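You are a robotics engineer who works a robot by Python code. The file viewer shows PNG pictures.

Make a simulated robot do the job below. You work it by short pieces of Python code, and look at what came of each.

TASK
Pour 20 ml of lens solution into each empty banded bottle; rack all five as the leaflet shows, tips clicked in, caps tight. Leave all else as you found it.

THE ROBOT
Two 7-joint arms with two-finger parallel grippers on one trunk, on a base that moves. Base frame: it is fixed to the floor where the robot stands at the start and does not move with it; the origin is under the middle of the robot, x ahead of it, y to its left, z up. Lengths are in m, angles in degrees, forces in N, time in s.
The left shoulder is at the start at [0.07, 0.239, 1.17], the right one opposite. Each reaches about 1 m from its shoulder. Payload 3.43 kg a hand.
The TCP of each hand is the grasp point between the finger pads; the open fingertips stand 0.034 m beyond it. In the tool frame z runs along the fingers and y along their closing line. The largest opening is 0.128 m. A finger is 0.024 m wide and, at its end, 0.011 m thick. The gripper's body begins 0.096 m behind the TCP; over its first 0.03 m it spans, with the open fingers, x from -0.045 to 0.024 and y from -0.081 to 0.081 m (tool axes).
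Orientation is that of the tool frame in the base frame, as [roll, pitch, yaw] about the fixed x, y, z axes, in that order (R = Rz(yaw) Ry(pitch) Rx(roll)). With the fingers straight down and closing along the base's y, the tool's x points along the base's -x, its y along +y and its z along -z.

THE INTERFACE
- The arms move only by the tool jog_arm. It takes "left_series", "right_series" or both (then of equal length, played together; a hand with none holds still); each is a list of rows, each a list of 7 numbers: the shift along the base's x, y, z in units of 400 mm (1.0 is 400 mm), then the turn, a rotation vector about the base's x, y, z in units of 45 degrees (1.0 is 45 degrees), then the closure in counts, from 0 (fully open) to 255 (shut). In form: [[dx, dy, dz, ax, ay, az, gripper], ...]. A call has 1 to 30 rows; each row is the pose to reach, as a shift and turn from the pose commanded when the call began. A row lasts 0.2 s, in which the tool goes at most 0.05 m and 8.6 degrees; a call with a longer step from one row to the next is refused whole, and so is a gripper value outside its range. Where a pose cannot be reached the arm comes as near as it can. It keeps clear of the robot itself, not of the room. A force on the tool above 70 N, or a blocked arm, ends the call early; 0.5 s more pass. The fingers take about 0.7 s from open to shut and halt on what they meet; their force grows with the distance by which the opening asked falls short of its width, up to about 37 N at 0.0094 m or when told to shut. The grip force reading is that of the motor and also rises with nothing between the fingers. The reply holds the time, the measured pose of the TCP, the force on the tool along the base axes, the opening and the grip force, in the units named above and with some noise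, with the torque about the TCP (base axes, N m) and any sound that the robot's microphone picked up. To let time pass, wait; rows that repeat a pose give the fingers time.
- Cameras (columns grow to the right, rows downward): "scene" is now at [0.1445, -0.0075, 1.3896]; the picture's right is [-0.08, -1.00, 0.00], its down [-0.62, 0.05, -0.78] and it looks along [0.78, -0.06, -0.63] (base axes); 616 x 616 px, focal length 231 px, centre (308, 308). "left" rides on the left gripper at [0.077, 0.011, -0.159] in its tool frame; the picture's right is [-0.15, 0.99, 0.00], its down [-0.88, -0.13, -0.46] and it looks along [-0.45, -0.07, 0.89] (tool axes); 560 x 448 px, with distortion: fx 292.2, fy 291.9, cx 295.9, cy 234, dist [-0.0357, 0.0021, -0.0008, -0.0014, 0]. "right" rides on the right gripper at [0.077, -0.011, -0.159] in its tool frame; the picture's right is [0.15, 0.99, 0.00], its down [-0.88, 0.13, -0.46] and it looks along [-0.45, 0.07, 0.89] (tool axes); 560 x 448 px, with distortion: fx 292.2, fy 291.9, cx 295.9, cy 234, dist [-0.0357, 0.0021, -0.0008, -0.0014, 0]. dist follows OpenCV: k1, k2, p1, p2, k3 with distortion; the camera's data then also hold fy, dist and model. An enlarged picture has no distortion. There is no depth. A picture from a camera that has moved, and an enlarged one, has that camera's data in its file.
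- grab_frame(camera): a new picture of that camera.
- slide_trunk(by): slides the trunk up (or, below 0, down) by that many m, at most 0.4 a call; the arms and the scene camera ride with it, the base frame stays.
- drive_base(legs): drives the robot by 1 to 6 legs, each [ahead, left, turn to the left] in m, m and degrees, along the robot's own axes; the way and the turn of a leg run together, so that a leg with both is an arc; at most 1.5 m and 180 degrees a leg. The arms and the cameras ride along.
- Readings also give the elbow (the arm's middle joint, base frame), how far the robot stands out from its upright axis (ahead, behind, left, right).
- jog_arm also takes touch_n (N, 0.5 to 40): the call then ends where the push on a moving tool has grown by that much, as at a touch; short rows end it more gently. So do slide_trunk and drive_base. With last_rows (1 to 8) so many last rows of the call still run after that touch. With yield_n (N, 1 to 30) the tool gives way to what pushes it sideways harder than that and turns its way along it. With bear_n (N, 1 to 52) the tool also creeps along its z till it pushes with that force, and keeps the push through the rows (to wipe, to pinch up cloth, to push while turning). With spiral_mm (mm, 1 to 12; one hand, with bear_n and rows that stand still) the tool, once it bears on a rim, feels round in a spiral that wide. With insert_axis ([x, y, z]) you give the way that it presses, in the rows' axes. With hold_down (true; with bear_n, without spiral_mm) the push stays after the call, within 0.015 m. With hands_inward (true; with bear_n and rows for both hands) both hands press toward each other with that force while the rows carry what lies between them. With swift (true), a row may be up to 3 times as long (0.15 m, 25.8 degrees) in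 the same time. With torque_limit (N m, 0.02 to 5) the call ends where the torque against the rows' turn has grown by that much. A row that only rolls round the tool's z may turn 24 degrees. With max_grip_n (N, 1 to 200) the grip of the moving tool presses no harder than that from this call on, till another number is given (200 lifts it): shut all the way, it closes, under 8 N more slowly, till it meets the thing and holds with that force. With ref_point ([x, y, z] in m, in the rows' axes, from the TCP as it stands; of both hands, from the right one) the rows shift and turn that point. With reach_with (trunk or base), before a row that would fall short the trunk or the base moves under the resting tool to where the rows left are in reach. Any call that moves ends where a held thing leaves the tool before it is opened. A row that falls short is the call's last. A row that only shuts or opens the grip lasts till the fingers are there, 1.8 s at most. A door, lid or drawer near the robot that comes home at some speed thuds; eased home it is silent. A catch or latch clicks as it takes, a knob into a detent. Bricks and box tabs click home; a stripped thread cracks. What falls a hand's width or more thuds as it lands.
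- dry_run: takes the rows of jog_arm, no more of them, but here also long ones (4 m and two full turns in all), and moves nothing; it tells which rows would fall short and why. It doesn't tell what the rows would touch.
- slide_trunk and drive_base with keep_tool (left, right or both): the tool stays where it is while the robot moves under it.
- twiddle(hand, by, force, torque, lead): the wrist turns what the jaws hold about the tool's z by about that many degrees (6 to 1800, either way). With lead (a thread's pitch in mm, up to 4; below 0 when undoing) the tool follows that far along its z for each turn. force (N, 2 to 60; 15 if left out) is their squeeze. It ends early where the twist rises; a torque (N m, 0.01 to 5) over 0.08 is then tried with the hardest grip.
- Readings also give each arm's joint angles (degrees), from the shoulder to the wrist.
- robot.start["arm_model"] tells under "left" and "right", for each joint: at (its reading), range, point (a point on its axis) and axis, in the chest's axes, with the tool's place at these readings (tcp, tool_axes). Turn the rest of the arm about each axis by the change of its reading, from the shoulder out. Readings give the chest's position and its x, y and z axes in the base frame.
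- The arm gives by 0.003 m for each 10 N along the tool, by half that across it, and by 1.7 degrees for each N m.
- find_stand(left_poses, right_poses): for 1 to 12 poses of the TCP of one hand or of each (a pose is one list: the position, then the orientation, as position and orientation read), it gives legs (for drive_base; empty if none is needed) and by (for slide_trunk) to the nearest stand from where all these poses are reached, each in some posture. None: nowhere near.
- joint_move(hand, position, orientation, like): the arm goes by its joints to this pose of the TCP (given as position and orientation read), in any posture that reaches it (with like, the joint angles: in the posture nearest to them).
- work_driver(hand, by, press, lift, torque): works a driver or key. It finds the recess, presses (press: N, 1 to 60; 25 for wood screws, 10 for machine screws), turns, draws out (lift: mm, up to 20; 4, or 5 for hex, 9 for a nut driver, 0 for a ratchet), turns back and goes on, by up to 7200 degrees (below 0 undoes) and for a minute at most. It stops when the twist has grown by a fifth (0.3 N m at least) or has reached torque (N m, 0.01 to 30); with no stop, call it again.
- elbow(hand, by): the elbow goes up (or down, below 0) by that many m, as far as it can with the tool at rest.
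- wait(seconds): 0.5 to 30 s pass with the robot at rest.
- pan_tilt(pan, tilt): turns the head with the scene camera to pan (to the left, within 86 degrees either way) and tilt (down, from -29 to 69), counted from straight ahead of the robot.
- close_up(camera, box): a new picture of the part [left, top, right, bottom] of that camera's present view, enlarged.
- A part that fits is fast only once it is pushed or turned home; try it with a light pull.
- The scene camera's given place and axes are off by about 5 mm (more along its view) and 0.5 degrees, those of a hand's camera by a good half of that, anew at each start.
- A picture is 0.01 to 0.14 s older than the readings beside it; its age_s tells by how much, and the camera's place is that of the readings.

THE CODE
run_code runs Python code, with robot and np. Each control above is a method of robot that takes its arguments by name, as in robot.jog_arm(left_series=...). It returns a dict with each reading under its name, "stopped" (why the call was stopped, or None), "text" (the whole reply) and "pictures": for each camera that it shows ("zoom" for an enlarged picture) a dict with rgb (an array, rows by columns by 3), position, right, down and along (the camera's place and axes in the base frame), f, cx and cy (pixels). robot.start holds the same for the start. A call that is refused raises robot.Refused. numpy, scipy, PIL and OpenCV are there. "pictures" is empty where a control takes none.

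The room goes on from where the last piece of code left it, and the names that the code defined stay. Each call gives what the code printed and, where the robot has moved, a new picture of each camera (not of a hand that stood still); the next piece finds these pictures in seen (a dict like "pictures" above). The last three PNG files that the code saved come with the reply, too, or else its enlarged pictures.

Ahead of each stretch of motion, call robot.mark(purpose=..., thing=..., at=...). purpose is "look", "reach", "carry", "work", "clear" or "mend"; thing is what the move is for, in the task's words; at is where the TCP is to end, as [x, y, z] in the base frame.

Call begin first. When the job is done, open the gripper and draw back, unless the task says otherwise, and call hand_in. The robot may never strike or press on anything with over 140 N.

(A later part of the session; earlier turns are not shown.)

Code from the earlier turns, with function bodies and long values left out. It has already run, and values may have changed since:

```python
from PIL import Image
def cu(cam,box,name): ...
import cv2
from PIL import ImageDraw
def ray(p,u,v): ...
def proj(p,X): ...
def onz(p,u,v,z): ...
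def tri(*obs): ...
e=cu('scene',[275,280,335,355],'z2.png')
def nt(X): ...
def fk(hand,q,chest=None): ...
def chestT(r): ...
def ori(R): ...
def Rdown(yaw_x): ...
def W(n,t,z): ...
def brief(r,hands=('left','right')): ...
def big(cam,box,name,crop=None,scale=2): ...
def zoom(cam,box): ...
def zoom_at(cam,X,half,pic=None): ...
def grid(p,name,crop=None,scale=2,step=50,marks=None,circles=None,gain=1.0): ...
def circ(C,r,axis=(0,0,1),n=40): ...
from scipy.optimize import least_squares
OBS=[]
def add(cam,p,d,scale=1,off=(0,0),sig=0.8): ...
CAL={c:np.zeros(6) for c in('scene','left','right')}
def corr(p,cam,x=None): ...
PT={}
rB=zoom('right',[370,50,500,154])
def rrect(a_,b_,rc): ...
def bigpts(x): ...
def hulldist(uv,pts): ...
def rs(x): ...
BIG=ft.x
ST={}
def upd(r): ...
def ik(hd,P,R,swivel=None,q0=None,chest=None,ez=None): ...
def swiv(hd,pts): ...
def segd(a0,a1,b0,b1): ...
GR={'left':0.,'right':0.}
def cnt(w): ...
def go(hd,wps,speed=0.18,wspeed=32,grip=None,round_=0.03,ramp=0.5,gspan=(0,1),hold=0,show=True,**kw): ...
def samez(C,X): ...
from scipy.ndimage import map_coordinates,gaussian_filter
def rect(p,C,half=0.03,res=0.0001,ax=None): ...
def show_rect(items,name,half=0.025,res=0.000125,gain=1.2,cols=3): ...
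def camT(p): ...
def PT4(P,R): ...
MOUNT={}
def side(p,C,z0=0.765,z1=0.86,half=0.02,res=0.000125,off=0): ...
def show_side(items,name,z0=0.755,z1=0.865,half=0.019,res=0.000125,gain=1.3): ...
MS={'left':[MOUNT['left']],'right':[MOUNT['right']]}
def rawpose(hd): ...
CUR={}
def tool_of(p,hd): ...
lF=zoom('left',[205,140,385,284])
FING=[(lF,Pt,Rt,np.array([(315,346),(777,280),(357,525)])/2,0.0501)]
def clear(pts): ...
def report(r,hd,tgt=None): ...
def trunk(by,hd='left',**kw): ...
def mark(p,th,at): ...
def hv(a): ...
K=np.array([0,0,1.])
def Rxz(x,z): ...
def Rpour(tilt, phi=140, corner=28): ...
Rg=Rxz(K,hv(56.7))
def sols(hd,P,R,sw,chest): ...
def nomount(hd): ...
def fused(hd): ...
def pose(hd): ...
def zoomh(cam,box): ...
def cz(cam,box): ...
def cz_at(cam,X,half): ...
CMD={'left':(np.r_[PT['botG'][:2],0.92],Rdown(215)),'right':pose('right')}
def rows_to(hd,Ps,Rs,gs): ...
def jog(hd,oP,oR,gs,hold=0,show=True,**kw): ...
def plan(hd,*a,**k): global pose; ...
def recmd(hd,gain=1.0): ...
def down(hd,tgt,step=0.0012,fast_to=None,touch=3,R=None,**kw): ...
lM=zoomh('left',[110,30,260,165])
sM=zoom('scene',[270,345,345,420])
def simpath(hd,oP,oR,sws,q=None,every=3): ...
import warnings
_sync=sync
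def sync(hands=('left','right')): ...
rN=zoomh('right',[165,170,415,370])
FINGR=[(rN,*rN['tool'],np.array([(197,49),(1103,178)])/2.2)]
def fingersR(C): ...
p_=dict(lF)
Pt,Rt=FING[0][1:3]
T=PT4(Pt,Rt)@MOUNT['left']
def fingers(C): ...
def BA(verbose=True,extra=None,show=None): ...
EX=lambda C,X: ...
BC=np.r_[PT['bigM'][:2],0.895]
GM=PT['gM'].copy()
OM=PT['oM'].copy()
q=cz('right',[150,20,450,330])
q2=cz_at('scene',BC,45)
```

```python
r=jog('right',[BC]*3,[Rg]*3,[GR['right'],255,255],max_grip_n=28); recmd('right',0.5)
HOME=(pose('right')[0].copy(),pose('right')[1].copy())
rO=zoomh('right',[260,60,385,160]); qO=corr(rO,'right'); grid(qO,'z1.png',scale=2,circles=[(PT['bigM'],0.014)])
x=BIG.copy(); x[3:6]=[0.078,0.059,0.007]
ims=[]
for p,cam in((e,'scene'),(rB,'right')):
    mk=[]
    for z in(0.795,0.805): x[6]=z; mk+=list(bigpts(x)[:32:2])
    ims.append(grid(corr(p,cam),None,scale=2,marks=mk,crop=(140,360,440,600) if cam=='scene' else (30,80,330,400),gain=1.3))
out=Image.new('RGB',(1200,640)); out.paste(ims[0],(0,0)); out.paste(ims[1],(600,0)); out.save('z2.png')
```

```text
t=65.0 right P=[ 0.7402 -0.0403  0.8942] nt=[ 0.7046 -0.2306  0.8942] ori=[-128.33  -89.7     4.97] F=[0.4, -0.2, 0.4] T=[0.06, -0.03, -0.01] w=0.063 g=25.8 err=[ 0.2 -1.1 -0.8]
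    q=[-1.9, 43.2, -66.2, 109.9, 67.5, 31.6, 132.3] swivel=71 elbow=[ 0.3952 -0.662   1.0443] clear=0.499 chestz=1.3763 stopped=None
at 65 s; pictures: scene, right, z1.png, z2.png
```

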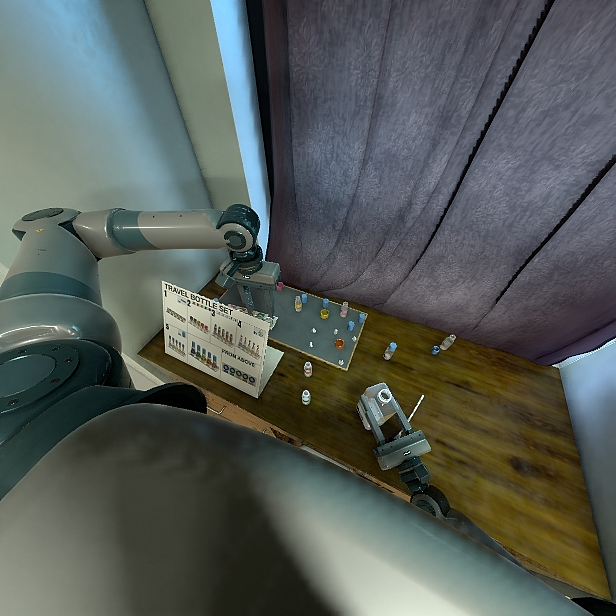

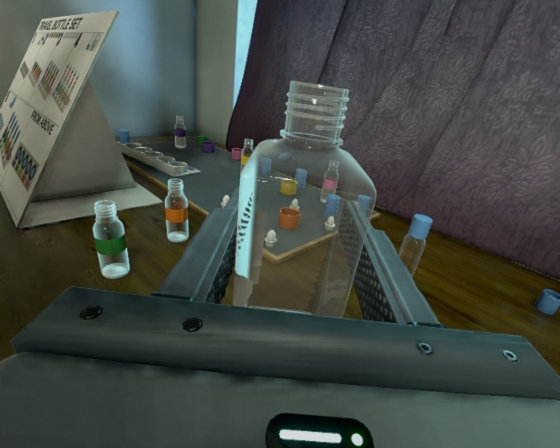

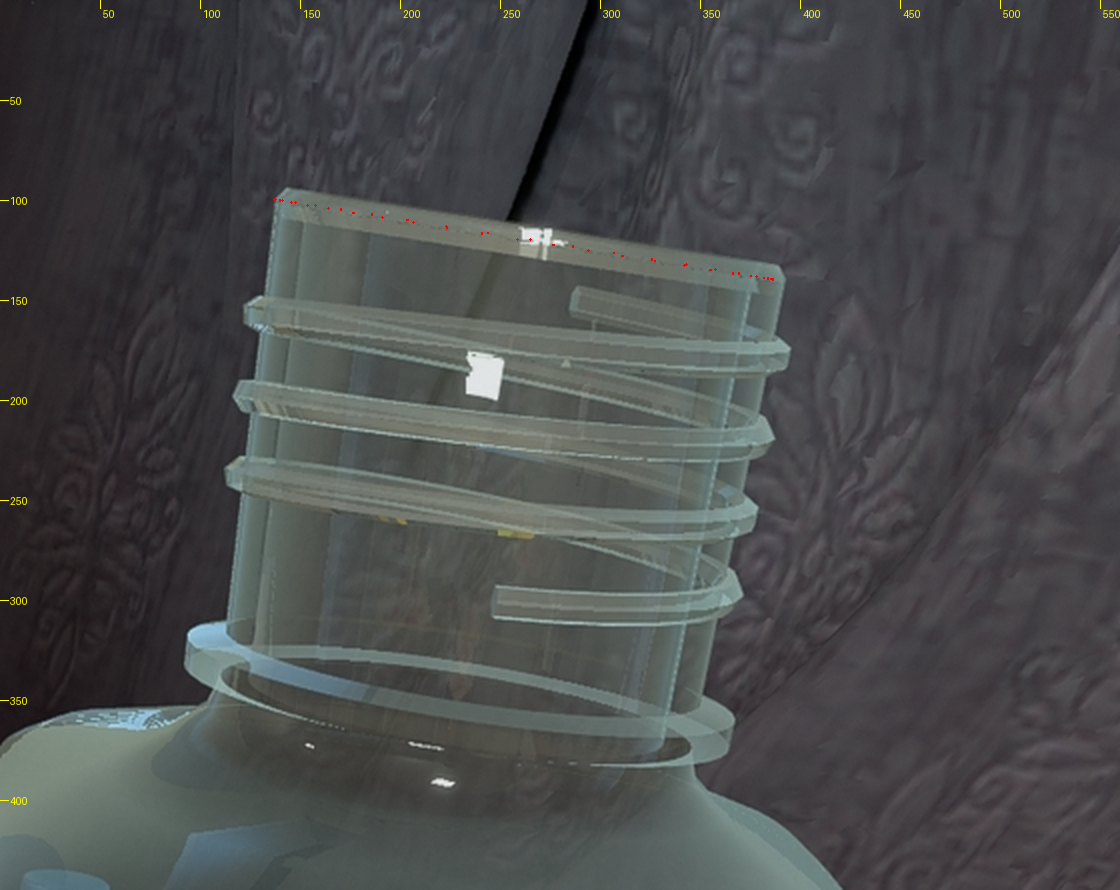

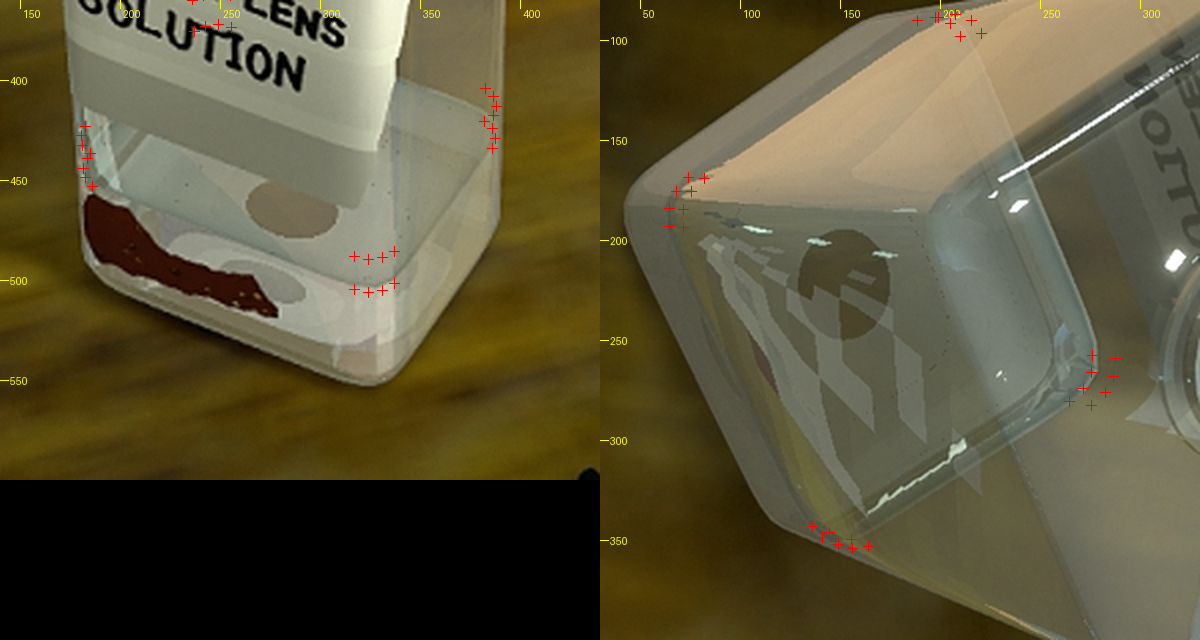

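```python
MT=np.array([0.0793,0.0004,0.0005]); PHI=140; COR=22
# voxel model of the inside, in tool axes about the mouth centre
gx,gy,gz=np.meshgrid(np.arange(-0.211,0,0.001)+0.0005,np.arange(-0.031,0.031,0.001)+0.0005,np.arange(-0.041,0.041,0.001)+0.0005,indexing='ij')
u=np.clip((-gx-0.027)/0.013,0,1); hy=0.0125+u*(0.0303-0.0125); hz=0.0125+u*(0.0397-0.0125); rc=0.0125+u*(0.007-0.0125)
ins=np.hypot(np.maximum(np.abs(gy)-hy+rc,0),np.maximum(np.abs(gz)-hz+rc,0))<rc
VX=np.c_[gx[ins],gy[ins],gz[ins]]
def lipdir(R): d_=-(R.T@K); d_[0]=0; return d_/np.linalg.norm(d_)
def held(tilt):
    R=Rpour(tilt,PHI,COR); zl=(R@(0.0125*lipdir(R)))[2]; z=VX@R[2]; return np.clip((zl-z)/0.001+0.5,0,1).sum()/1000
print((VX[:,0]<-0.213+0.036).sum()/1000,[(t,round(held(t))) for t in(80,85,88,90,92,93,94,95,96,97,98,100)])
LD=lipdir(Rpour(90,PHI,COR)); LIP=MT+0.0125*LD; print(LD)
def pourpose(lip,tilt): R=Rpour(tilt,PHI,COR); return lip-R@LIP,R
BODY=np.array([[x,y,z] for x in(-0.213,-0.04) for z,y in rrect(0.082,0.063,0.008)])+MT
GB=np.array([[x,y,z] for x in(-0.045,0.024) for y in(-0.085,0.085) for z in(-0.096,-0.15)])
P1_,R1_=pourpose(GM+0.045*K-0.004*hv(PHI),70)
wps=[(BC+0.045*K,Rg),(0.5*(BC+P1_)+0.06*K,None),(P1_,R1_)]
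oP,oR,gs=plan('right',wps,speed=0.08,wspeed=22,ramp=0.8); print(len(oP))
for P,R in list(zip(oP,oR))[::2]:
    b_=BODY@R.T+P; i=b_[:,2].argmin(); print(nt(P).round(3),'low',nt(b_[i]).round(3),'grip low',(GB@R.T+P)[:,2].min().round(3),'mouth',nt(P+R@MT).round(3),round(np.degrees(np.arccos(R[2,0]))))
q_=simpath('right',oP,oR,[71,68],every=6)
for M in(GM,OM):
    for tl in(90,98): print(ik('right',*pourpose(M+0.005*K,tl),68,q_)[0].round(0))
```

```text
161.704 [(80, 554), (85, 393), (88, 294), (90, 230), (92, 170), (93, 144), (94, 120), (95, 99), (96, 81), (97, 66), (98, 53), (100, 36)]
[ 0.     -0.9272  0.3746]
24
[ 0.705 -0.23   0.896] low [ 0.753 -0.227  0.763] grip low 0.851 mouth [ 0.705 -0.23   0.976] 0
[ 0.705 -0.23   0.912] low [ 0.753 -0.227  0.778] grip low 0.867 mouth [ 0.705 -0.23   0.991] 0
[ 0.705 -0.225  0.934] low [ 0.711 -0.179  0.801] grip low 0.889 mouth [ 0.705 -0.225  1.014] 0
[ 0.706 -0.209  0.941] low [ 0.719 -0.18   0.803] grip low 0.888 mouth [ 0.701 -0.199  1.02 ] 8
[ 0.706 -0.189  0.942] low [ 0.729 -0.177  0.803] grip low 0.883 mouth [ 0.696 -0.169  1.018] 17
[ 0.707 -0.169  0.943] low [ 0.739 -0.174  0.804] grip low 0.879 mouth [ 0.691 -0.14   1.015] 25
[ 0.708 -0.152  0.936] low [ 0.749 -0.174  0.802] grip low 0.87 mouth [ 0.686 -0.115  1.003] 33
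[ 0.708 -0.138  0.922] low [ 0.759 -0.175  0.795] grip low 0.855 mouth [ 0.682 -0.093  0.982] 41
[ 0.709 -0.124  0.908] low [ 0.77  -0.174  0.79 ] grip low 0.842 mouth [ 0.677 -0.072  0.96 ] 50
[ 0.71  -0.109  0.894] low [ 0.78  -0.172  0.788] grip low 0.831 mouth [ 0.673 -0.053  0.936] 58
[ 0.71  -0.096  0.88 ] low [ 0.788 -0.169  0.787] grip low 0.821 mouth [ 0.67  -0.036  0.914] 65
[ 0.71  -0.089  0.873] low [ 0.792 -0.167  0.787] grip low 0.817 mouth [ 0.668 -0.028  0.901] 69
0 [ -1.  43. -66. 110.  68.  31. 132.] 0.0 [ 0.705 -0.23   0.896]
6 [  5.  46. -74. 119.  90.  32. 104.] 0.0 [ 0.706 -0.209  0.941]
12 [ 24.  40. -96. 122. 115.  44.  62.] 0.0 [ 0.708 -0.152  0.936]
18 [  33.   31. -107.  118.  128.   55.   35.] 0.0 [ 0.71  -0.109  0.894]
23 [  36.   26. -111.  115.  133.   60.   23.] 0.0 [ 0.71  -0.088  0.872]
[  39.   20. -118.  113.  136.   75.    7.]
[  41.   18. -121.  114.  138.   81.   -0.]
[  39.   19. -105.  104.  142.   61.    3.]
[  40.   17. -107.  105.  143.   67.   -5.]
at 65 s; pictures: none, as the robot has not moved
```

```python
mark('carry','lens solution bottle, over the green bottle',P1_)
r=jog('right',oP,oR,gs,hold=1); recmd('right',0.7)
def tilt_now(): return np.degrees(np.arccos(pose('right')[1][2,0]))
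def lip_now(): P,R=pose('right'); return P+R@LIP
print(tilt_now(),(lip_now()-GM)*1000)
def mouthcirc(r_): P,R=pose('right'); return (P+R@MT,r_,R[:,0])
q=cz('right',[120,0,420,240]); grid(q,'z1.png',scale=2,circles=[(GM,0.0085),mouthcirc(0.0142)])
q=cz_at('left',GM+0.03*K,55); grid(q,'z2.png',scale=2,circles=[(GM,0.0085),mouthcirc(0.0142)])
```

```text
t=70.1 right P=[0.7091 0.099  0.8744] nt=[ 0.7106 -0.0879  0.8744] ori=[112.28 -19.98 139.9 ] F=[0.3, -0.2, -2.4] T=[0.09, 0.1, 0.0] w=0.063 g=25.9 err=[0.1 0.3 2. ]
    q=[19.2, 29.2, -89.6, 115.6, 135.1, 47.1, 5.6] swivel=47 elbow=[ 0.5224 -0.5708  1.0089] clear=0.36 chestz=1.3757 stopped=None 
70.02232535851674 [ 3.2479 -2.1825 46.9391]
at 70 s; pictures: scene, right, z1.png, z2.png
```

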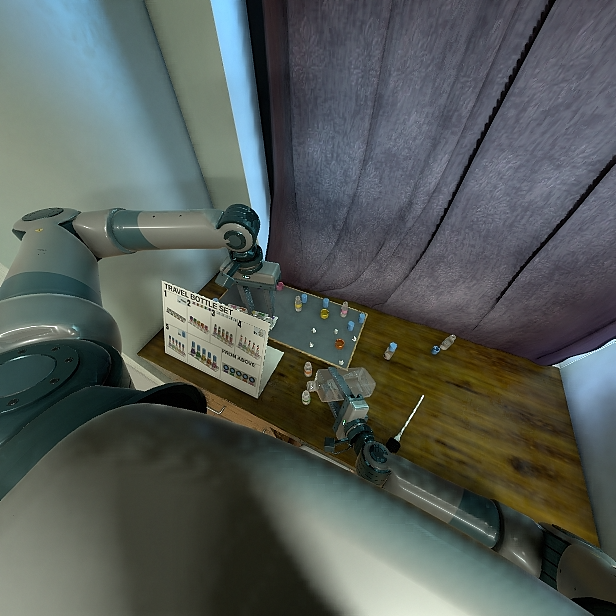

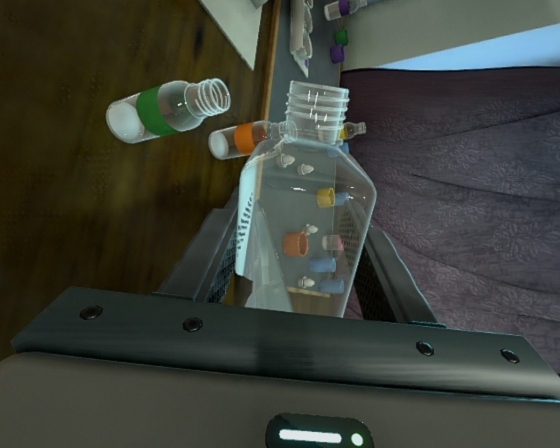

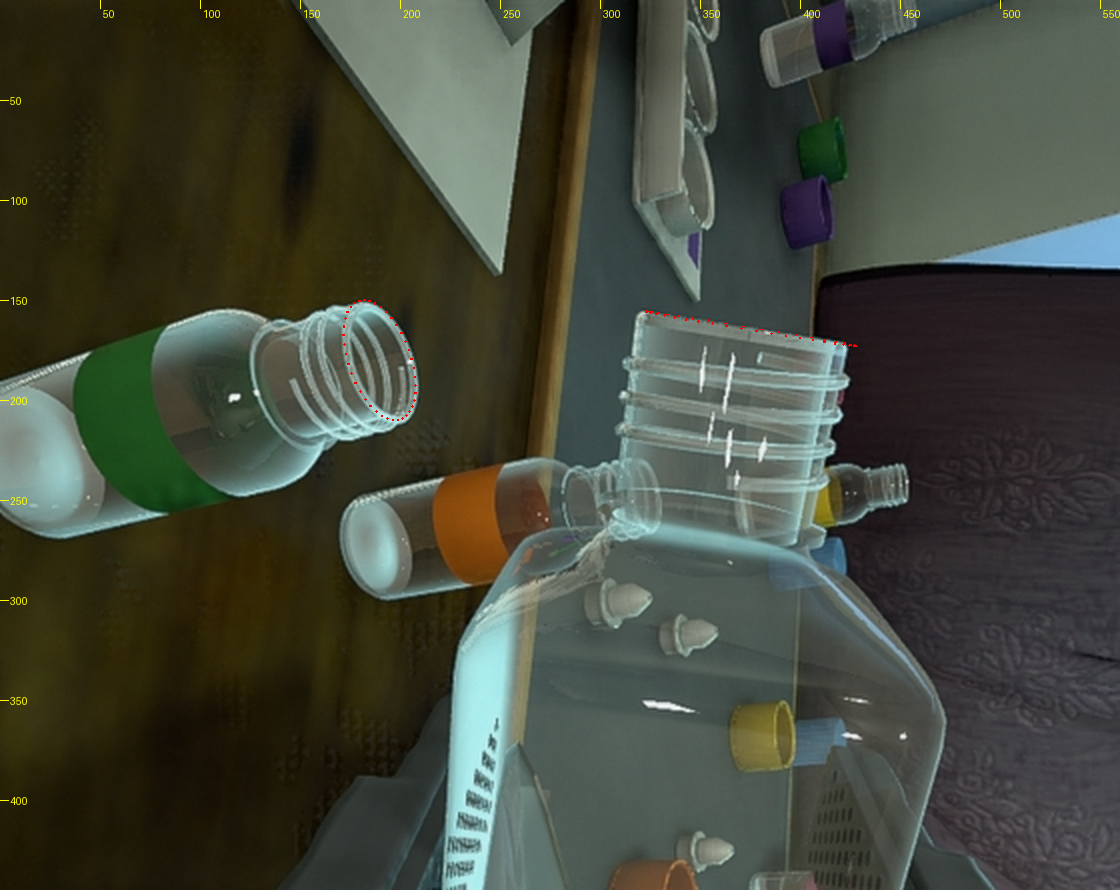

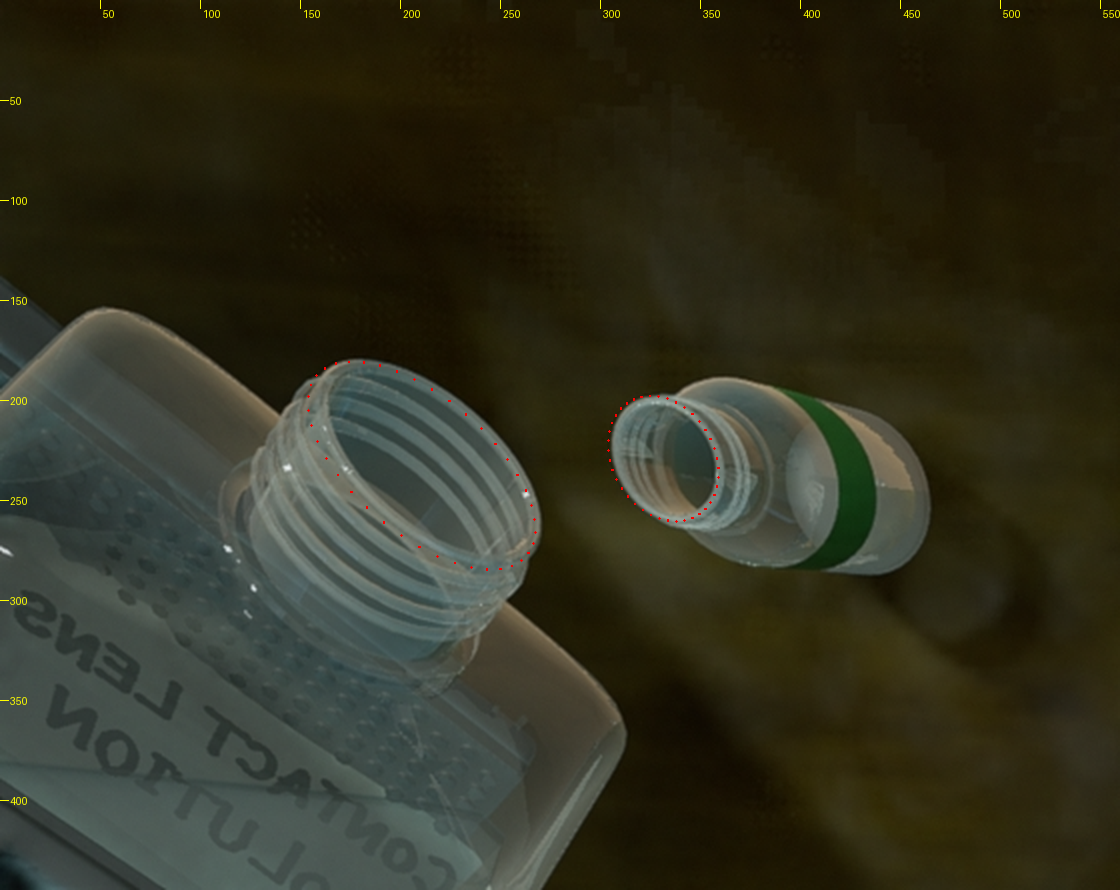

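```python
MT=np.array([0.0793,-0.0006,0.0005]); LIP=MT+0.0125*LD
D=hv(PHI); U=hv(PHI-90)
PS={'lip':None,'tilt':None}
def pour_rows(keys):
    """keys: list of (lip, tilt, nrows) from the present commanded state"""
    P,R=CMD['right']; l0=P+R@LIP; t0=PS['tilt'] if PS['tilt'] is not None else np.degrees(np.arccos(R[2,0])); oP=[];oR=[]
    for l1,t1,n in keys:
        l1=l0 if l1 is None else l1
        for k in range(1,n+1):
            s_=k/n if n<6 else (1-np.cos(np.pi*k/n))/2
            P,R=pourpose(l0+(l1-l0)*s_,t0+(t1-t0)*s_); oP.append(P);oR.append(R)
        l0,t0=l1,t1
    PS['lip'],PS['tilt']=l0,t0
    return oP,oR,[255]*len(oP)
def pour(keys,hold=0,show=False):
    r=jog('right',*pour_rows(keys),hold=hold,show=show)
    return r
def planeview(p,C,ex,ey,xr,yr,res):
    xs=np.arange(xr[0],xr[1],res);ys=np.arange(yr[1],yr[0],-res)
    X=np.array(C)+xs[None,:,None]*ex+ys[:,None,None]*ey
    uv=proj(p,X.reshape(-1,3)).reshape(len(ys),len(xs),2).astype(np.float32)
    return cv2.remap(p['rgb'],uv[...,0],uv[...,1],cv2.INTER_CUBIC)
def annotate(a_,xr,yr,res,step=0.01,gain=1.2,pts=None):
    im=Image.fromarray(np.clip(a_*gain,0,255).astype(np.uint8)); d_=ImageDraw.Draw(im)
    for y in np.arange(np.ceil(yr[0]/step)*step,yr[1],step): v=(yr[1]-y)/res; d_.line([(0,v),(8,v)],fill=(255,255,0)); d_.text((10,v-5),'%d'%round(y*1000),fill=(255,255,0))
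    for x in np.arange(np.ceil(xr[0]/step)*step,xr[1],step): u_=(x-xr[0])/res; d_.line([(u_,0),(u_,8)],fill=(255,255,0)); d_.text((u_+2,8),'%d'%round(x*1000),fill=(255,255,0))
    for x,y in (pts if pts is not None else []):
        u_,v=(x-xr[0])/res,(yr[1]-y)/res; d_.ellipse([u_-1,v-1,u_+1,v+1],fill=(255,0,0))
    return im
def toplane(p,X,C,ex,ey):
    nn=np.cross(ex,ey);o=p['position'];X=np.atleast_2d(X);k=((C-o)@nn)/((X-o)@nn);Y=o+k[:,None]*(X-o)-C;return np.c_[Y@ex,Y@ey]
def hcat(ims,name):
    out=Image.new('RGB',(sum(i.width for i in ims),max(i.height for i in ims))); x=0
    for im in ims: out.paste(im,(x,0)); x+=im.width
    out.save(name)
def pourview(M,name,marks=True):
    qr=cz_at('right',M-0.015*K-0.012*D,92); ql=cz_at('left',M+0.003*K,37)
    xr,yr,res=(-0.022,0.06),(-0.095,0.035),0.00015
    pts=np.r_[circ(M,0.0085,n=20),circ(*mouthcirc(0.0142),n=12),[lip_now()]] if marks else None
    a1=annotate(planeview(qr,M,-D,K,xr,yr,res),xr,yr,res,pts=toplane(qr,pts,M,-D,K) if marks else None)
    xr2,yr2,res2=(-0.025,0.025),(-0.035,0.04),0.0001
    pts=np.r_[circ(M,0.0085,n=20),circ(*mouthcirc(0.0142),n=24),[lip_now()]] if marks else None
    a2=annotate(planeview(ql,M,-U,-D,xr2,yr2,res2),xr2,yr2,res2,pts=toplane(ql,pts,M,-U,-D) if marks else None)
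    hcat([a1,a2],name); return qr,ql
mark('work','pour lens solution into the green bottle',pourpose(GM+0.004*K-0.003*D,92)[0])
r=pour([(GM+0.009*K-0.003*D,84,12)],hold=1,show=True); recmd('right',0.6)
l=lip_now()-GM; print(tilt_now(),l@D,l@U,l[2])
qr,ql=pourview(GM,'z1.png')
```

```text
t=72.8 right P=[0.7099 0.098  0.8561] nt=[ 0.7111 -0.0891  0.8561] ori=[112.26  -5.98 140.09] F=[-0.3, 0.1, -1.7] T=[0.06, 0.08, 0.0] w=0.063 g=26.7 err=[ 0.3 -0.6 -0.7]
    q=[19.5, 26.8, -92.4, 113.1, 132.7, 53.9, -5.0] swivel=45 elbow=[ 0.5255 -0.5543  1.0023] clear=0.346 chestz=1.3757 stopped=None 
84.01826202277202 -0.003602388252822649 -0.00042829766449083547 0.008262590670778058
at 73 s; pictures: scene, right, z1.png
```

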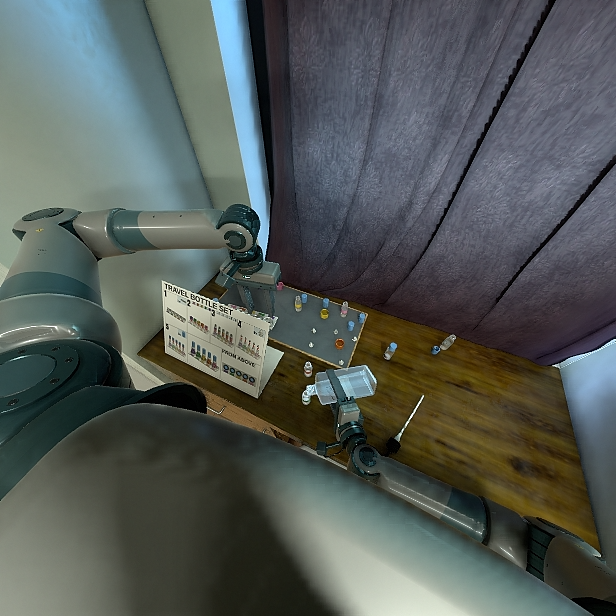

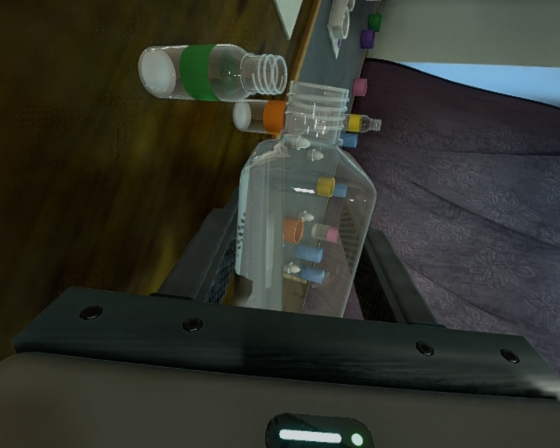

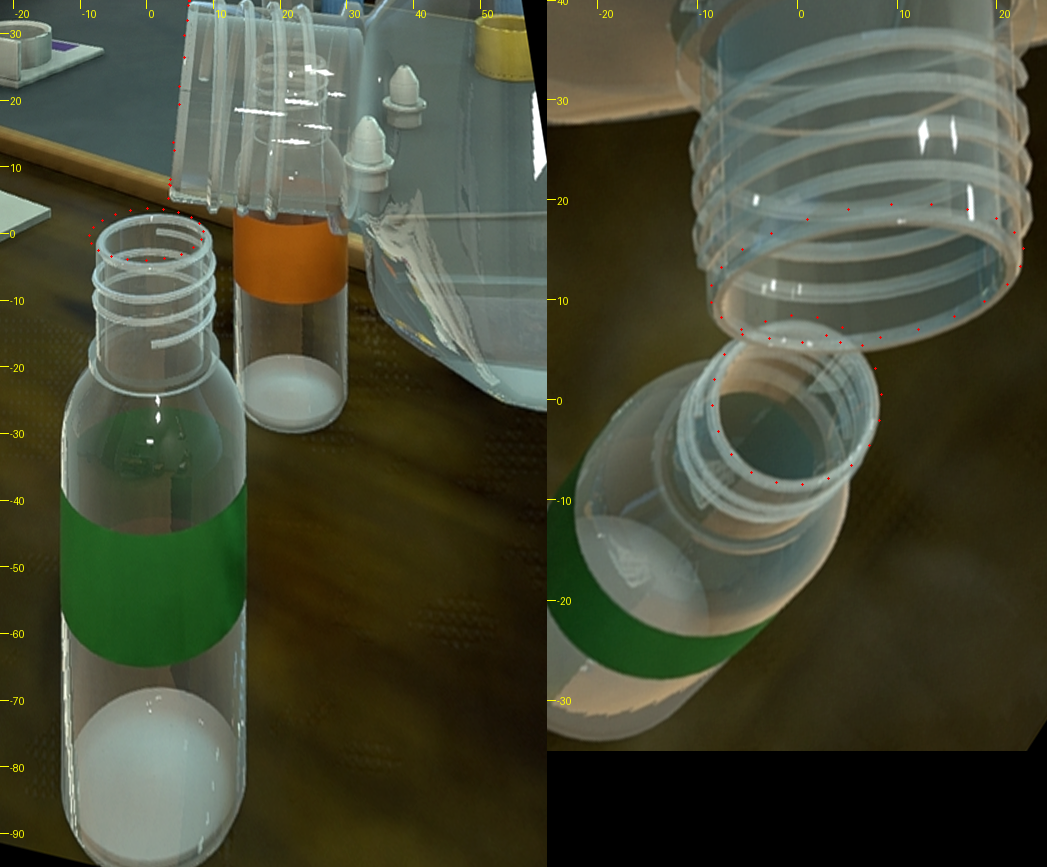

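```python
LG=GM+0.004*K-0.0032*D+0.0002*U
r=pour([(LG,89,8)],hold=2,show=True)
l=lip_now()-GM; print(tilt_now(),l@D,l@U,l[2])
qr,ql=pourview(GM,'z1.png')
q=cz('right',[200,60,400,320]); Image.fromarray(np.rot90(q['rgb'])).resize((890,1120),Image.LANCZOS).save('z2.png')
```

```text
t=74.9 right P=[0.7092 0.0983 0.8581] nt=[ 0.7105 -0.0886  0.8581] ori=[111.79  -0.94 140.17] F=[-0.2, -0.6, -1.4] T=[0.03, 0.06, -0.01] w=0.063 g=26.4 err=[-0.1 -0.8 -0.7]
    q=[19.5, 26.1, -93.2, 113.1, 131.7, 56.6, -9.1] swivel=43 elbow=[ 0.5258 -0.5495  1.0003] clear=0.343 chestz=1.3757 stopped=None 
89.06452136977906 -0.0036293343444524753 -0.0006603590332735515 0.003200282007278177
at 75 s; pictures: scene, right, z1.png, z2.png
```

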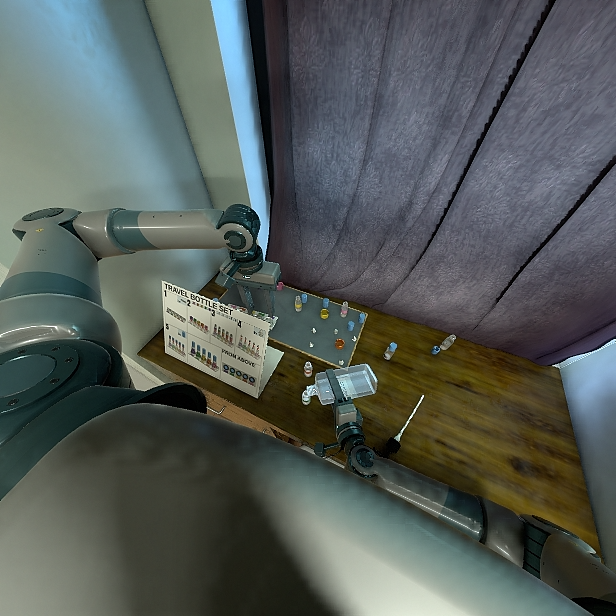

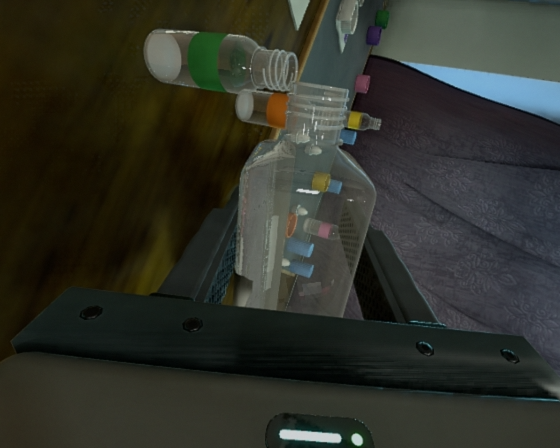

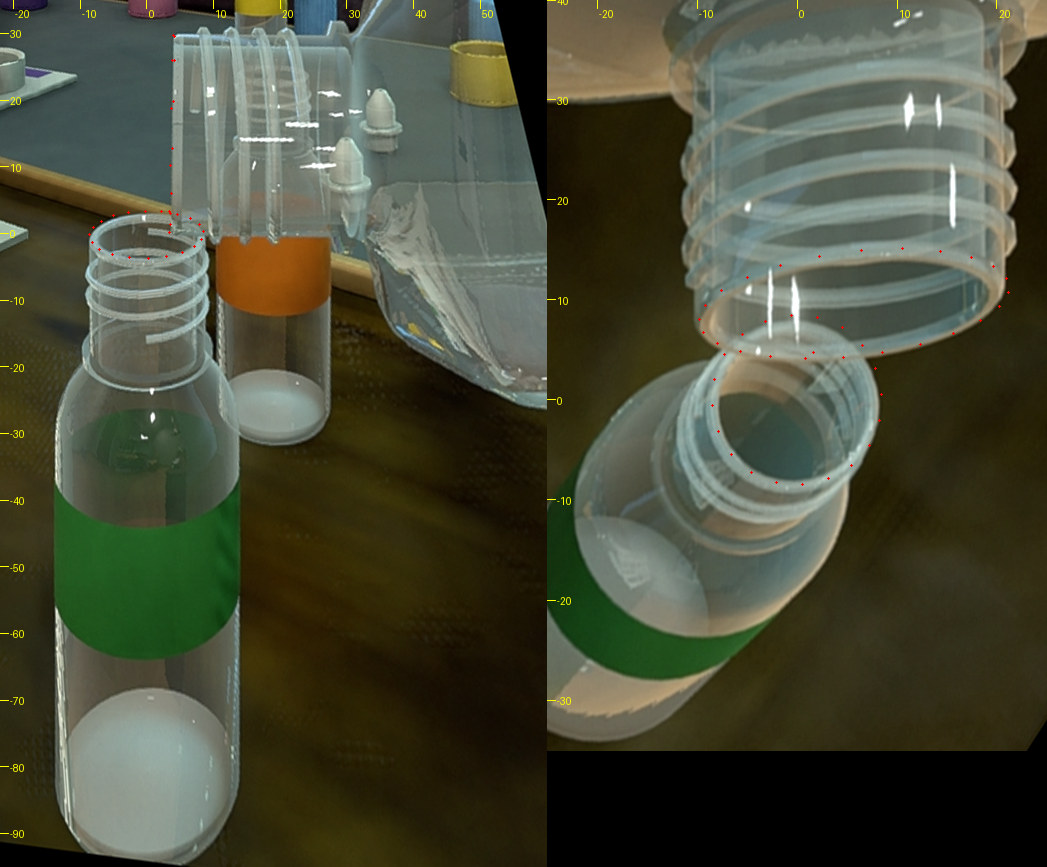

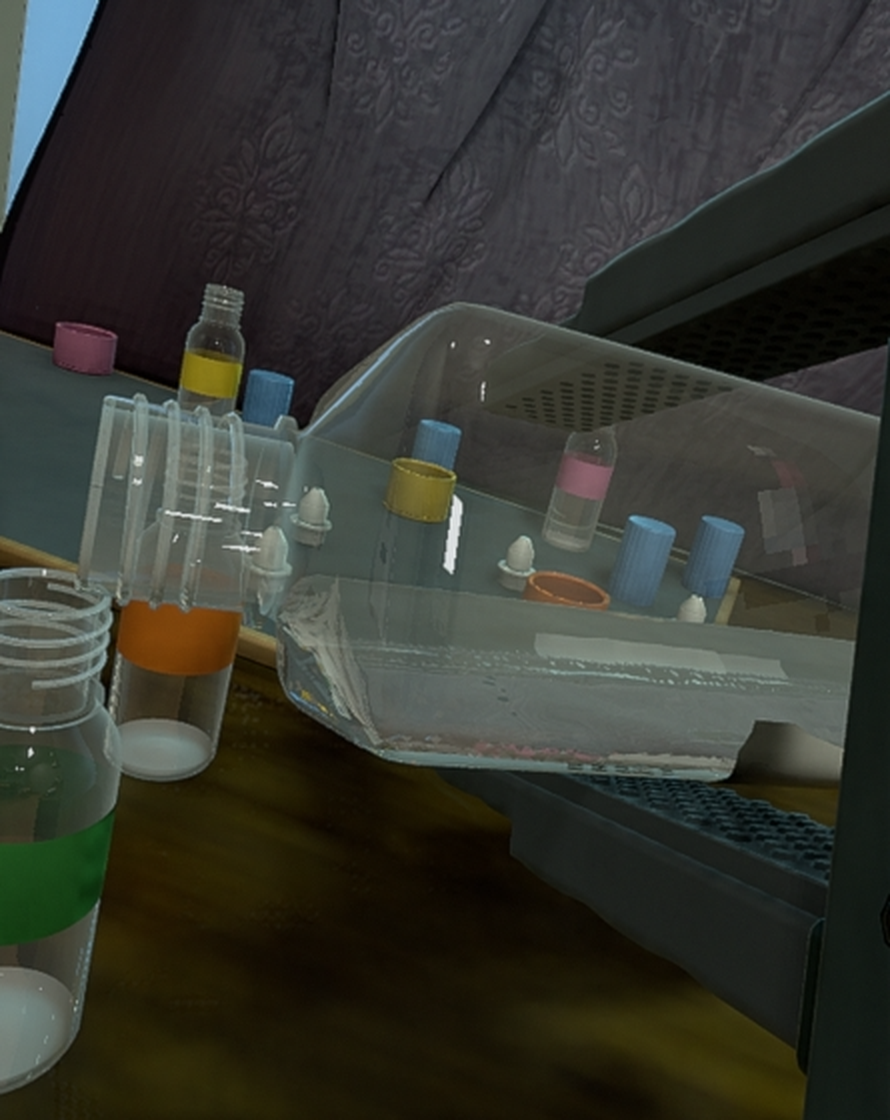

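```python
import time
LG=LG+0.001*K+0.001*D+0.0003*U
XR,YR,RES=(-0.02,0.045),(-0.1,0.02),0.0002
def bandmask(a_,col):
    a_=a_.astype(float);R_,G_,B_=a_[...,0],a_[...,1],a_[...,2]
    return ((G_>1.7*R_)&(G_>1.6*B_)&(G_>30)) if col=='G' else ((R_>1.45*G_)&(G_>1.8*B_)&(R_>70))
def frame(M,col):
    q=cz_at('right',M-0.035*K-0.008*D,78); a_=planeview(q,M,-D,K,XR,YR,RES)
    m=bandmask(a_,col); m[:, int((0.016-XR[0])/RES):]=False; m[:int((YR[1]+0.041)/RES)]=False
    n,lab,st,ce=cv2.connectedComponentsWithStats(m.astype(np.uint8)); i=1+st[1:,4].argmax(); m=lab==i
    row=m[int(ce[i][1])-8:int(ce[i][1])].mean(0); xc=(row*np.arange(len(row))).sum()/row.sum()
    c=m[:,int(xc)-10:int(xc)+11].mean(1); ys=np.where(c>0.5)[0]
    return dict(a=a_,q=q,xc=xc,top=ys.min(),bot=ys.max(),t=ST['t'],tilt=tilt_now(),cmd=PS['tilt'])
def strip(fr,hw=25): 
    y=int(fr['bot']); x=int(round(fr['xc'])); return fr['a'][y-310:y+160,x-hw:x+hw].astype(float).mean(2)
def sheet(frs,name,sc=1.0):
    ims=[]
    for fr in frs:
        im=annotate(fr['a'],XR,YR,RES,gain=1.4); ImageDraw.Draw(im).text((150,580),'t%.1f c%.2f m%.2f'%(fr['t'],fr['cmd'],fr['tilt']),fill=(255,255,0)); ims.append(im.resize((int(im.width*sc),int(im.height*sc)),Image.LANCZOS))
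    hcat(ims,name)
r=pour([(LG,90.6,4)],hold=2); base=frame(GM,'G'); FR=[base]; b0=strip(base); print(base['xc'],base['top'],base['bot'])
for tl in np.arange(90.9,92.5,0.3):
    r=pour([(LG,float(tl),1)],hold=2); t0=time.time(); fr=frame(GM,'G'); FR.append(fr)
    dif=np.abs(gaussian_filter(strip(fr)-b0,2)); lo=np.percentile(dif[330:],80); hi=np.percentile(dif[:150],95)
    print(round(tl,2),round(fr['tilt'],2),r['t'],round(lo,1),round(hi,1),round(time.time()-t0,2),[l for l in r['text'].split('\n') if 'sound' in l or 'hear' in l])
    if lo>9: break
r=pour([(LG,PS['tilt']-1.5,1)],hold=2,show=True); FR.append(frame(GM,'G'))
sheet([FR[0]]+FR[-4:],'z1.png')
```

```text
103.0 324 422
90.9 91.11 77.7 3.4 20.7 2.25 []
91.2 91.37 78.9 11.7 33.8 2.58 []
t=79.9 right P=[0.7085 0.1012 0.8594] nt=[ 0.7106 -0.0856  0.8594] ori=[111.76  -0.14 140.26] F=[-0.8, 0.0, -1.2] T=[0.02, 0.08, -0.01] w=0.063 g=26.5 err=[-0.1  1.2 -1.3]
    q=[19.5, 25.6, -93.2, 113.1, 131.7, 57.3, -10.2] swivel=43 elbow=[ 0.5262 -0.546   0.999 ] clear=0.34 chestz=1.3757 stopped=None
at 80 s; pictures: scene, z1.png
```

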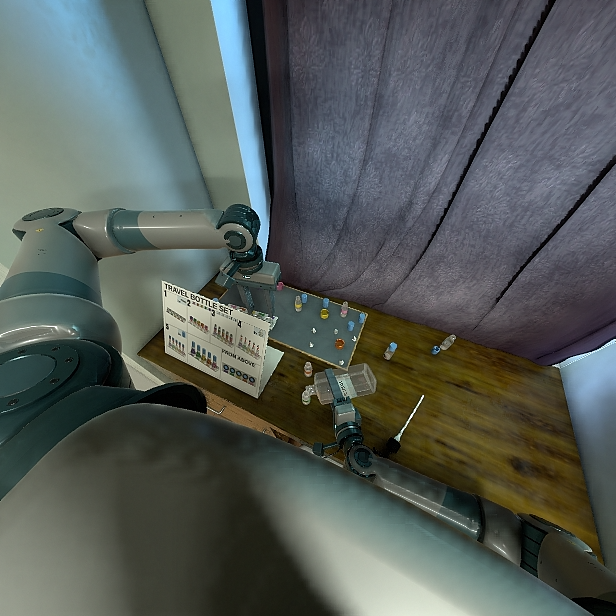

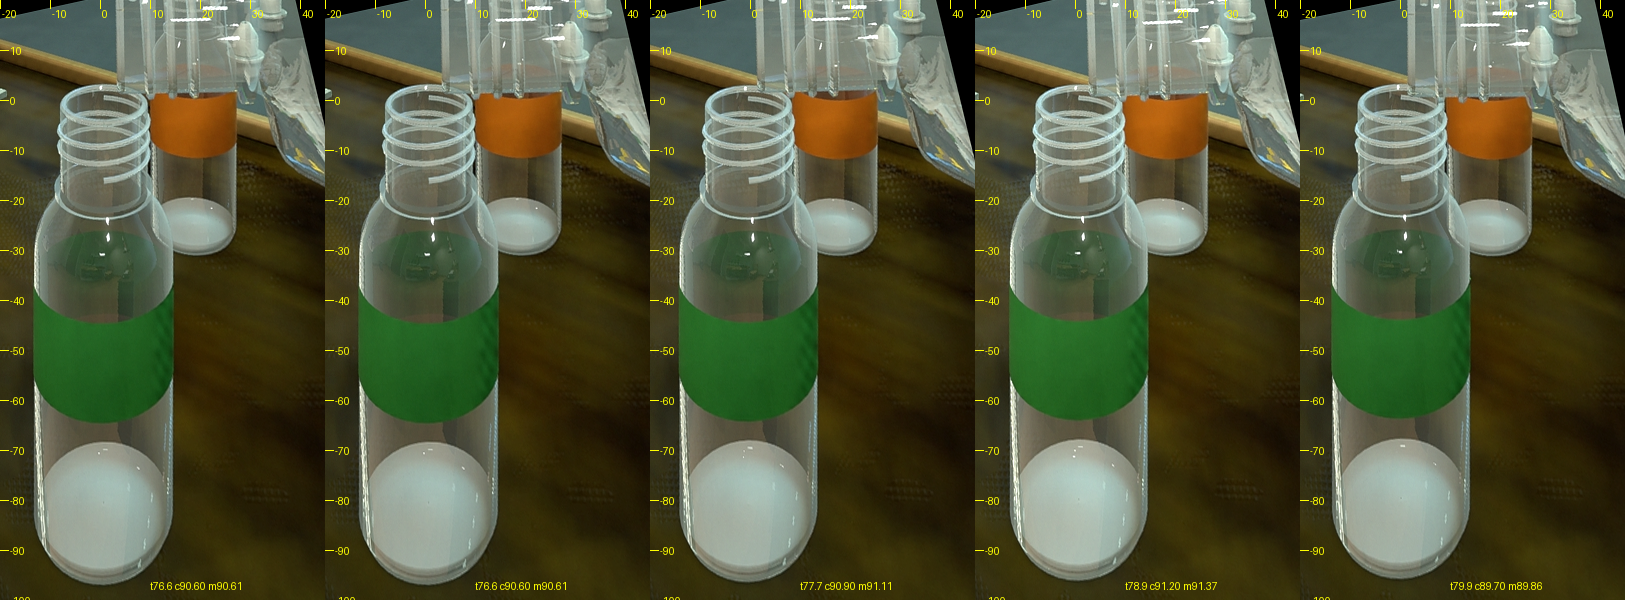

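```python
def planeview(p,C,ex,ey,xr,yr,res):
    nx=len(np.arange(xr[0],xr[1],res));ny=len(np.arange(yr[1],yr[0],-res))
    Kc=np.array([[p['f'],0,p['cx']],[0,p['f'],p['cy']],[0,0,1.]]);Rm=np.stack([p['right'],p['down'],p['along']])
    Hm=Kc@Rm@np.stack([ex*res,-ey*res,np.array(C)+xr[0]*ex+yr[1]*ey-p['position']],1)
    return cv2.warpPerspective(p['rgb'],Hm,(nx,ny),flags=cv2.INTER_CUBIC|cv2.WARP_INVERSE_MAP)
for i in range(2):
    t0=time.time(); robot.grab_frame(camera='right'); t1=time.time(); zoom('right',[130,0,330,160]); t2=time.time(); fr=frame(GM,'G'); t3=time.time(); print(t1-t0,t2-t1,t3-t2)
def nstrip(fr):
    s_=strip(fr); return s_/s_[230:295].mean()
for fr in FR[1:]+[fr]:
    dif=np.abs(gaussian_filter(nstrip(fr)-nstrip(base),2)); print(np.percentile(dif[315:450],80).round(3),np.percentile(dif[315:450],98).round(3))
ims=[Image.fromarray(np.rot90(fr['q']['rgb'])) for fr in FR[2:4]]; hcat(ims,'z1.png')
```

```text
6.481250762939453 1.6784117221832275 1.6290364265441895
1.1997830867767334 0.7387630939483643 0.8748362064361572
0.044 0.127
0.102 0.412
0.105 0.451
0.079 0.328
at 81 s; pictures: z1.png
```

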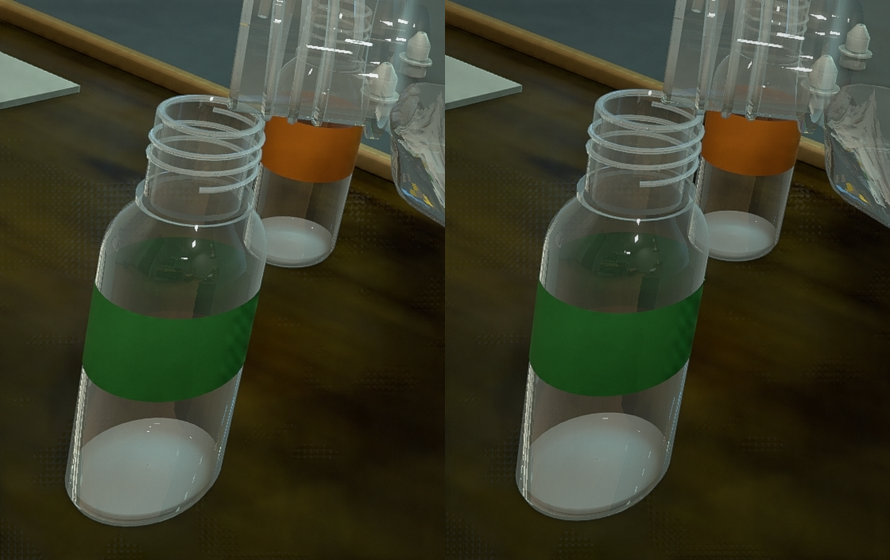

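```python
def patch(fr):
    y=int(fr['bot']); x=int(round(fr['xc'])); a_=fr['a'][y-200:y+165,x-75:x+75].astype(np.float32).mean(2); return gaussian_filter(a_,1.5)
def change(f0,f1):
    A,B=patch(f0),patch(f1); Wm=np.eye(2,3,dtype=np.float32)
    try: _,Wm=cv2.findTransformECC(A,B,Wm,cv2.MOTION_AFFINE,(3,25,1e-4),None,3)
    except cv2.error: pass
    B=cv2.warpAffine(B,Wm,A.shape[::-1],flags=cv2.INTER_LINEAR|cv2.WARP_INVERSE_MAP,borderMode=cv2.BORDER_REPLICATE)
    dA=np.abs(gaussian_filter(A/A[120:185,40:110].mean()-B/B[120:185,40:110].mean(),2))
    return float(np.percentile(dA[205:350,40:110],90)),float(np.percentile(dA[20:95,40:110],95))
for i in range(1,len(FR)):
    t0=time.time(); print(np.round(change(FR[i-1],FR[i]),3),np.round(change(FR[0],FR[i]),3),time.time()-t0)
```

```text
[0.032 0.029] [0.032 0.029] 0.21852326393127441
[0.05 0.04] [0.076 0.056] 0.09762930870056152
[0.025 0.028] [0.083 0.06 ] 0.10042715072631836
at 81 s; pictures: none, as the robot has not moved
```

```python
def pour(keys,hold=0,show=False):
    oP,oR,gs=pour_rows(keys); oP+=[oP[-1]]*hold; oR+=[oR[-1]]*hold; gs+=[255]*hold
    r=upd(robot.jog_arm(right_series=rows_to('right',oP,oR,gs))); CMD['right']=(oP[-1],oR[-1])
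    if r['stopped']: print('STOP',r['stopped'])
    ex=[l for l in r['text'].split('\n') if not any(l.startswith(x) for x in('t:','left_','right_','trunk','robot x','stands out','chest','head pan','left joints','right joints'))]
    if ex: print(ex)
    if show: sync(('right',)); report(r,'right',oP[-1])
    return r
BOX=[135,0,335,160]
def frame(M,col):
    p=dict(zoom('right',BOX)); keep=CUR['right']; CUR['right']=dict(keep,position=p['position'],right=p['right'],down=p['down'],along=p['along'])
    Pt,Rt=pose('right'); T=PT4(Pt,Rt)@MOUNT['right']; p['position']=T[:3,3]; p['right'],p['down'],p['along']=T[:3,:3].T; q=corr(p,'right')
    a_=planeview(q,M,-D,K,XR,YR,RES)
    m=bandmask(a_,col); m[:, int((0.016-XR[0])/RES):]=False; m[:int((YR[1]+0.041)/RES)]=False
    n,lab,st,ce=cv2.connectedComponentsWithStats(m.astype(np.uint8)); i=1+st[1:,4].argmax(); m=lab==i
    row=m[int(ce[i][1])-8:int(ce[i][1])].mean(0); xc=(row*np.arange(len(row))).sum()/row.sum()
    c=m[:,int(xc)-10:int(xc)+11].mean(1); ys=np.where(c>0.5)[0]
    l=lip_now()-M
    return dict(a=a_,q=q,xc=xc,top=ys.min(),bot=ys.max(),t=ST['t'],tilt=tilt_now(),cmd=PS['tilt'],lip=np.array([l@D,l@U,l[2]])*1000)
LG=LG+0.0004*K-0.0006*D
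r=pour([(LG,91.3,3)],hold=2); base=frame(GM,'G'); FR=[base]; print(base['tilt'],base['lip'])
for tl in np.arange(91.55,93.1,0.25):
    r=pour([(LG,float(tl),1)],hold=1); fr=frame(GM,'G'); c1=change(FR[-1],fr); c0=change(base,fr); FR.append(fr)
    print(round(tl,2),round(fr['tilt'],2),r['t'],np.round(c1,3),np.round(c0,3),fr['lip'].round(1))
    if max(c1)>0.09 or max(c0)>0.15: break
r=pour([(LG,PS['tilt']-1.5,1)],hold=2,show=True); FR.append(frame(GM,'G'))
sheet([FR[0]]+FR[-4:],'z1.png')
```

```text
91.42841561894465 [-3.066   1.2986  4.8705]
91.55 91.84 82.5 [0.056 0.019] [0.056 0.019] [-3.1  0.5  4.5]
91.8 91.78 83.1 [0.035 0.021] [0.086 0.024] [-3.1  0.7  4.8]
92.05 92.24 83.9 [0.115 0.065] [0.04  0.061] [-1.9  1.6  4.1]
t=84.9 right P=[0.7099 0.1014 0.8623] nt=[ 0.712  -0.0858  0.8623] ori=[111.97   0.86 140.2 ] F=[-0.3, -0.1, -2.8] T=[0.03, 0.05, 0.01] w=0.0629 g=26.3 err=[ 0.9  1.6 -0.1]
    q=[20.3, 25.4, -94.1, 113.7, 132.3, 58.8, -11.3] swivel=43 elbow=[ 0.5312 -0.5447  1.0001] clear=0.34 chestz=1.3756 stopped=None
at 85 s; pictures: scene, right, z1.png
```

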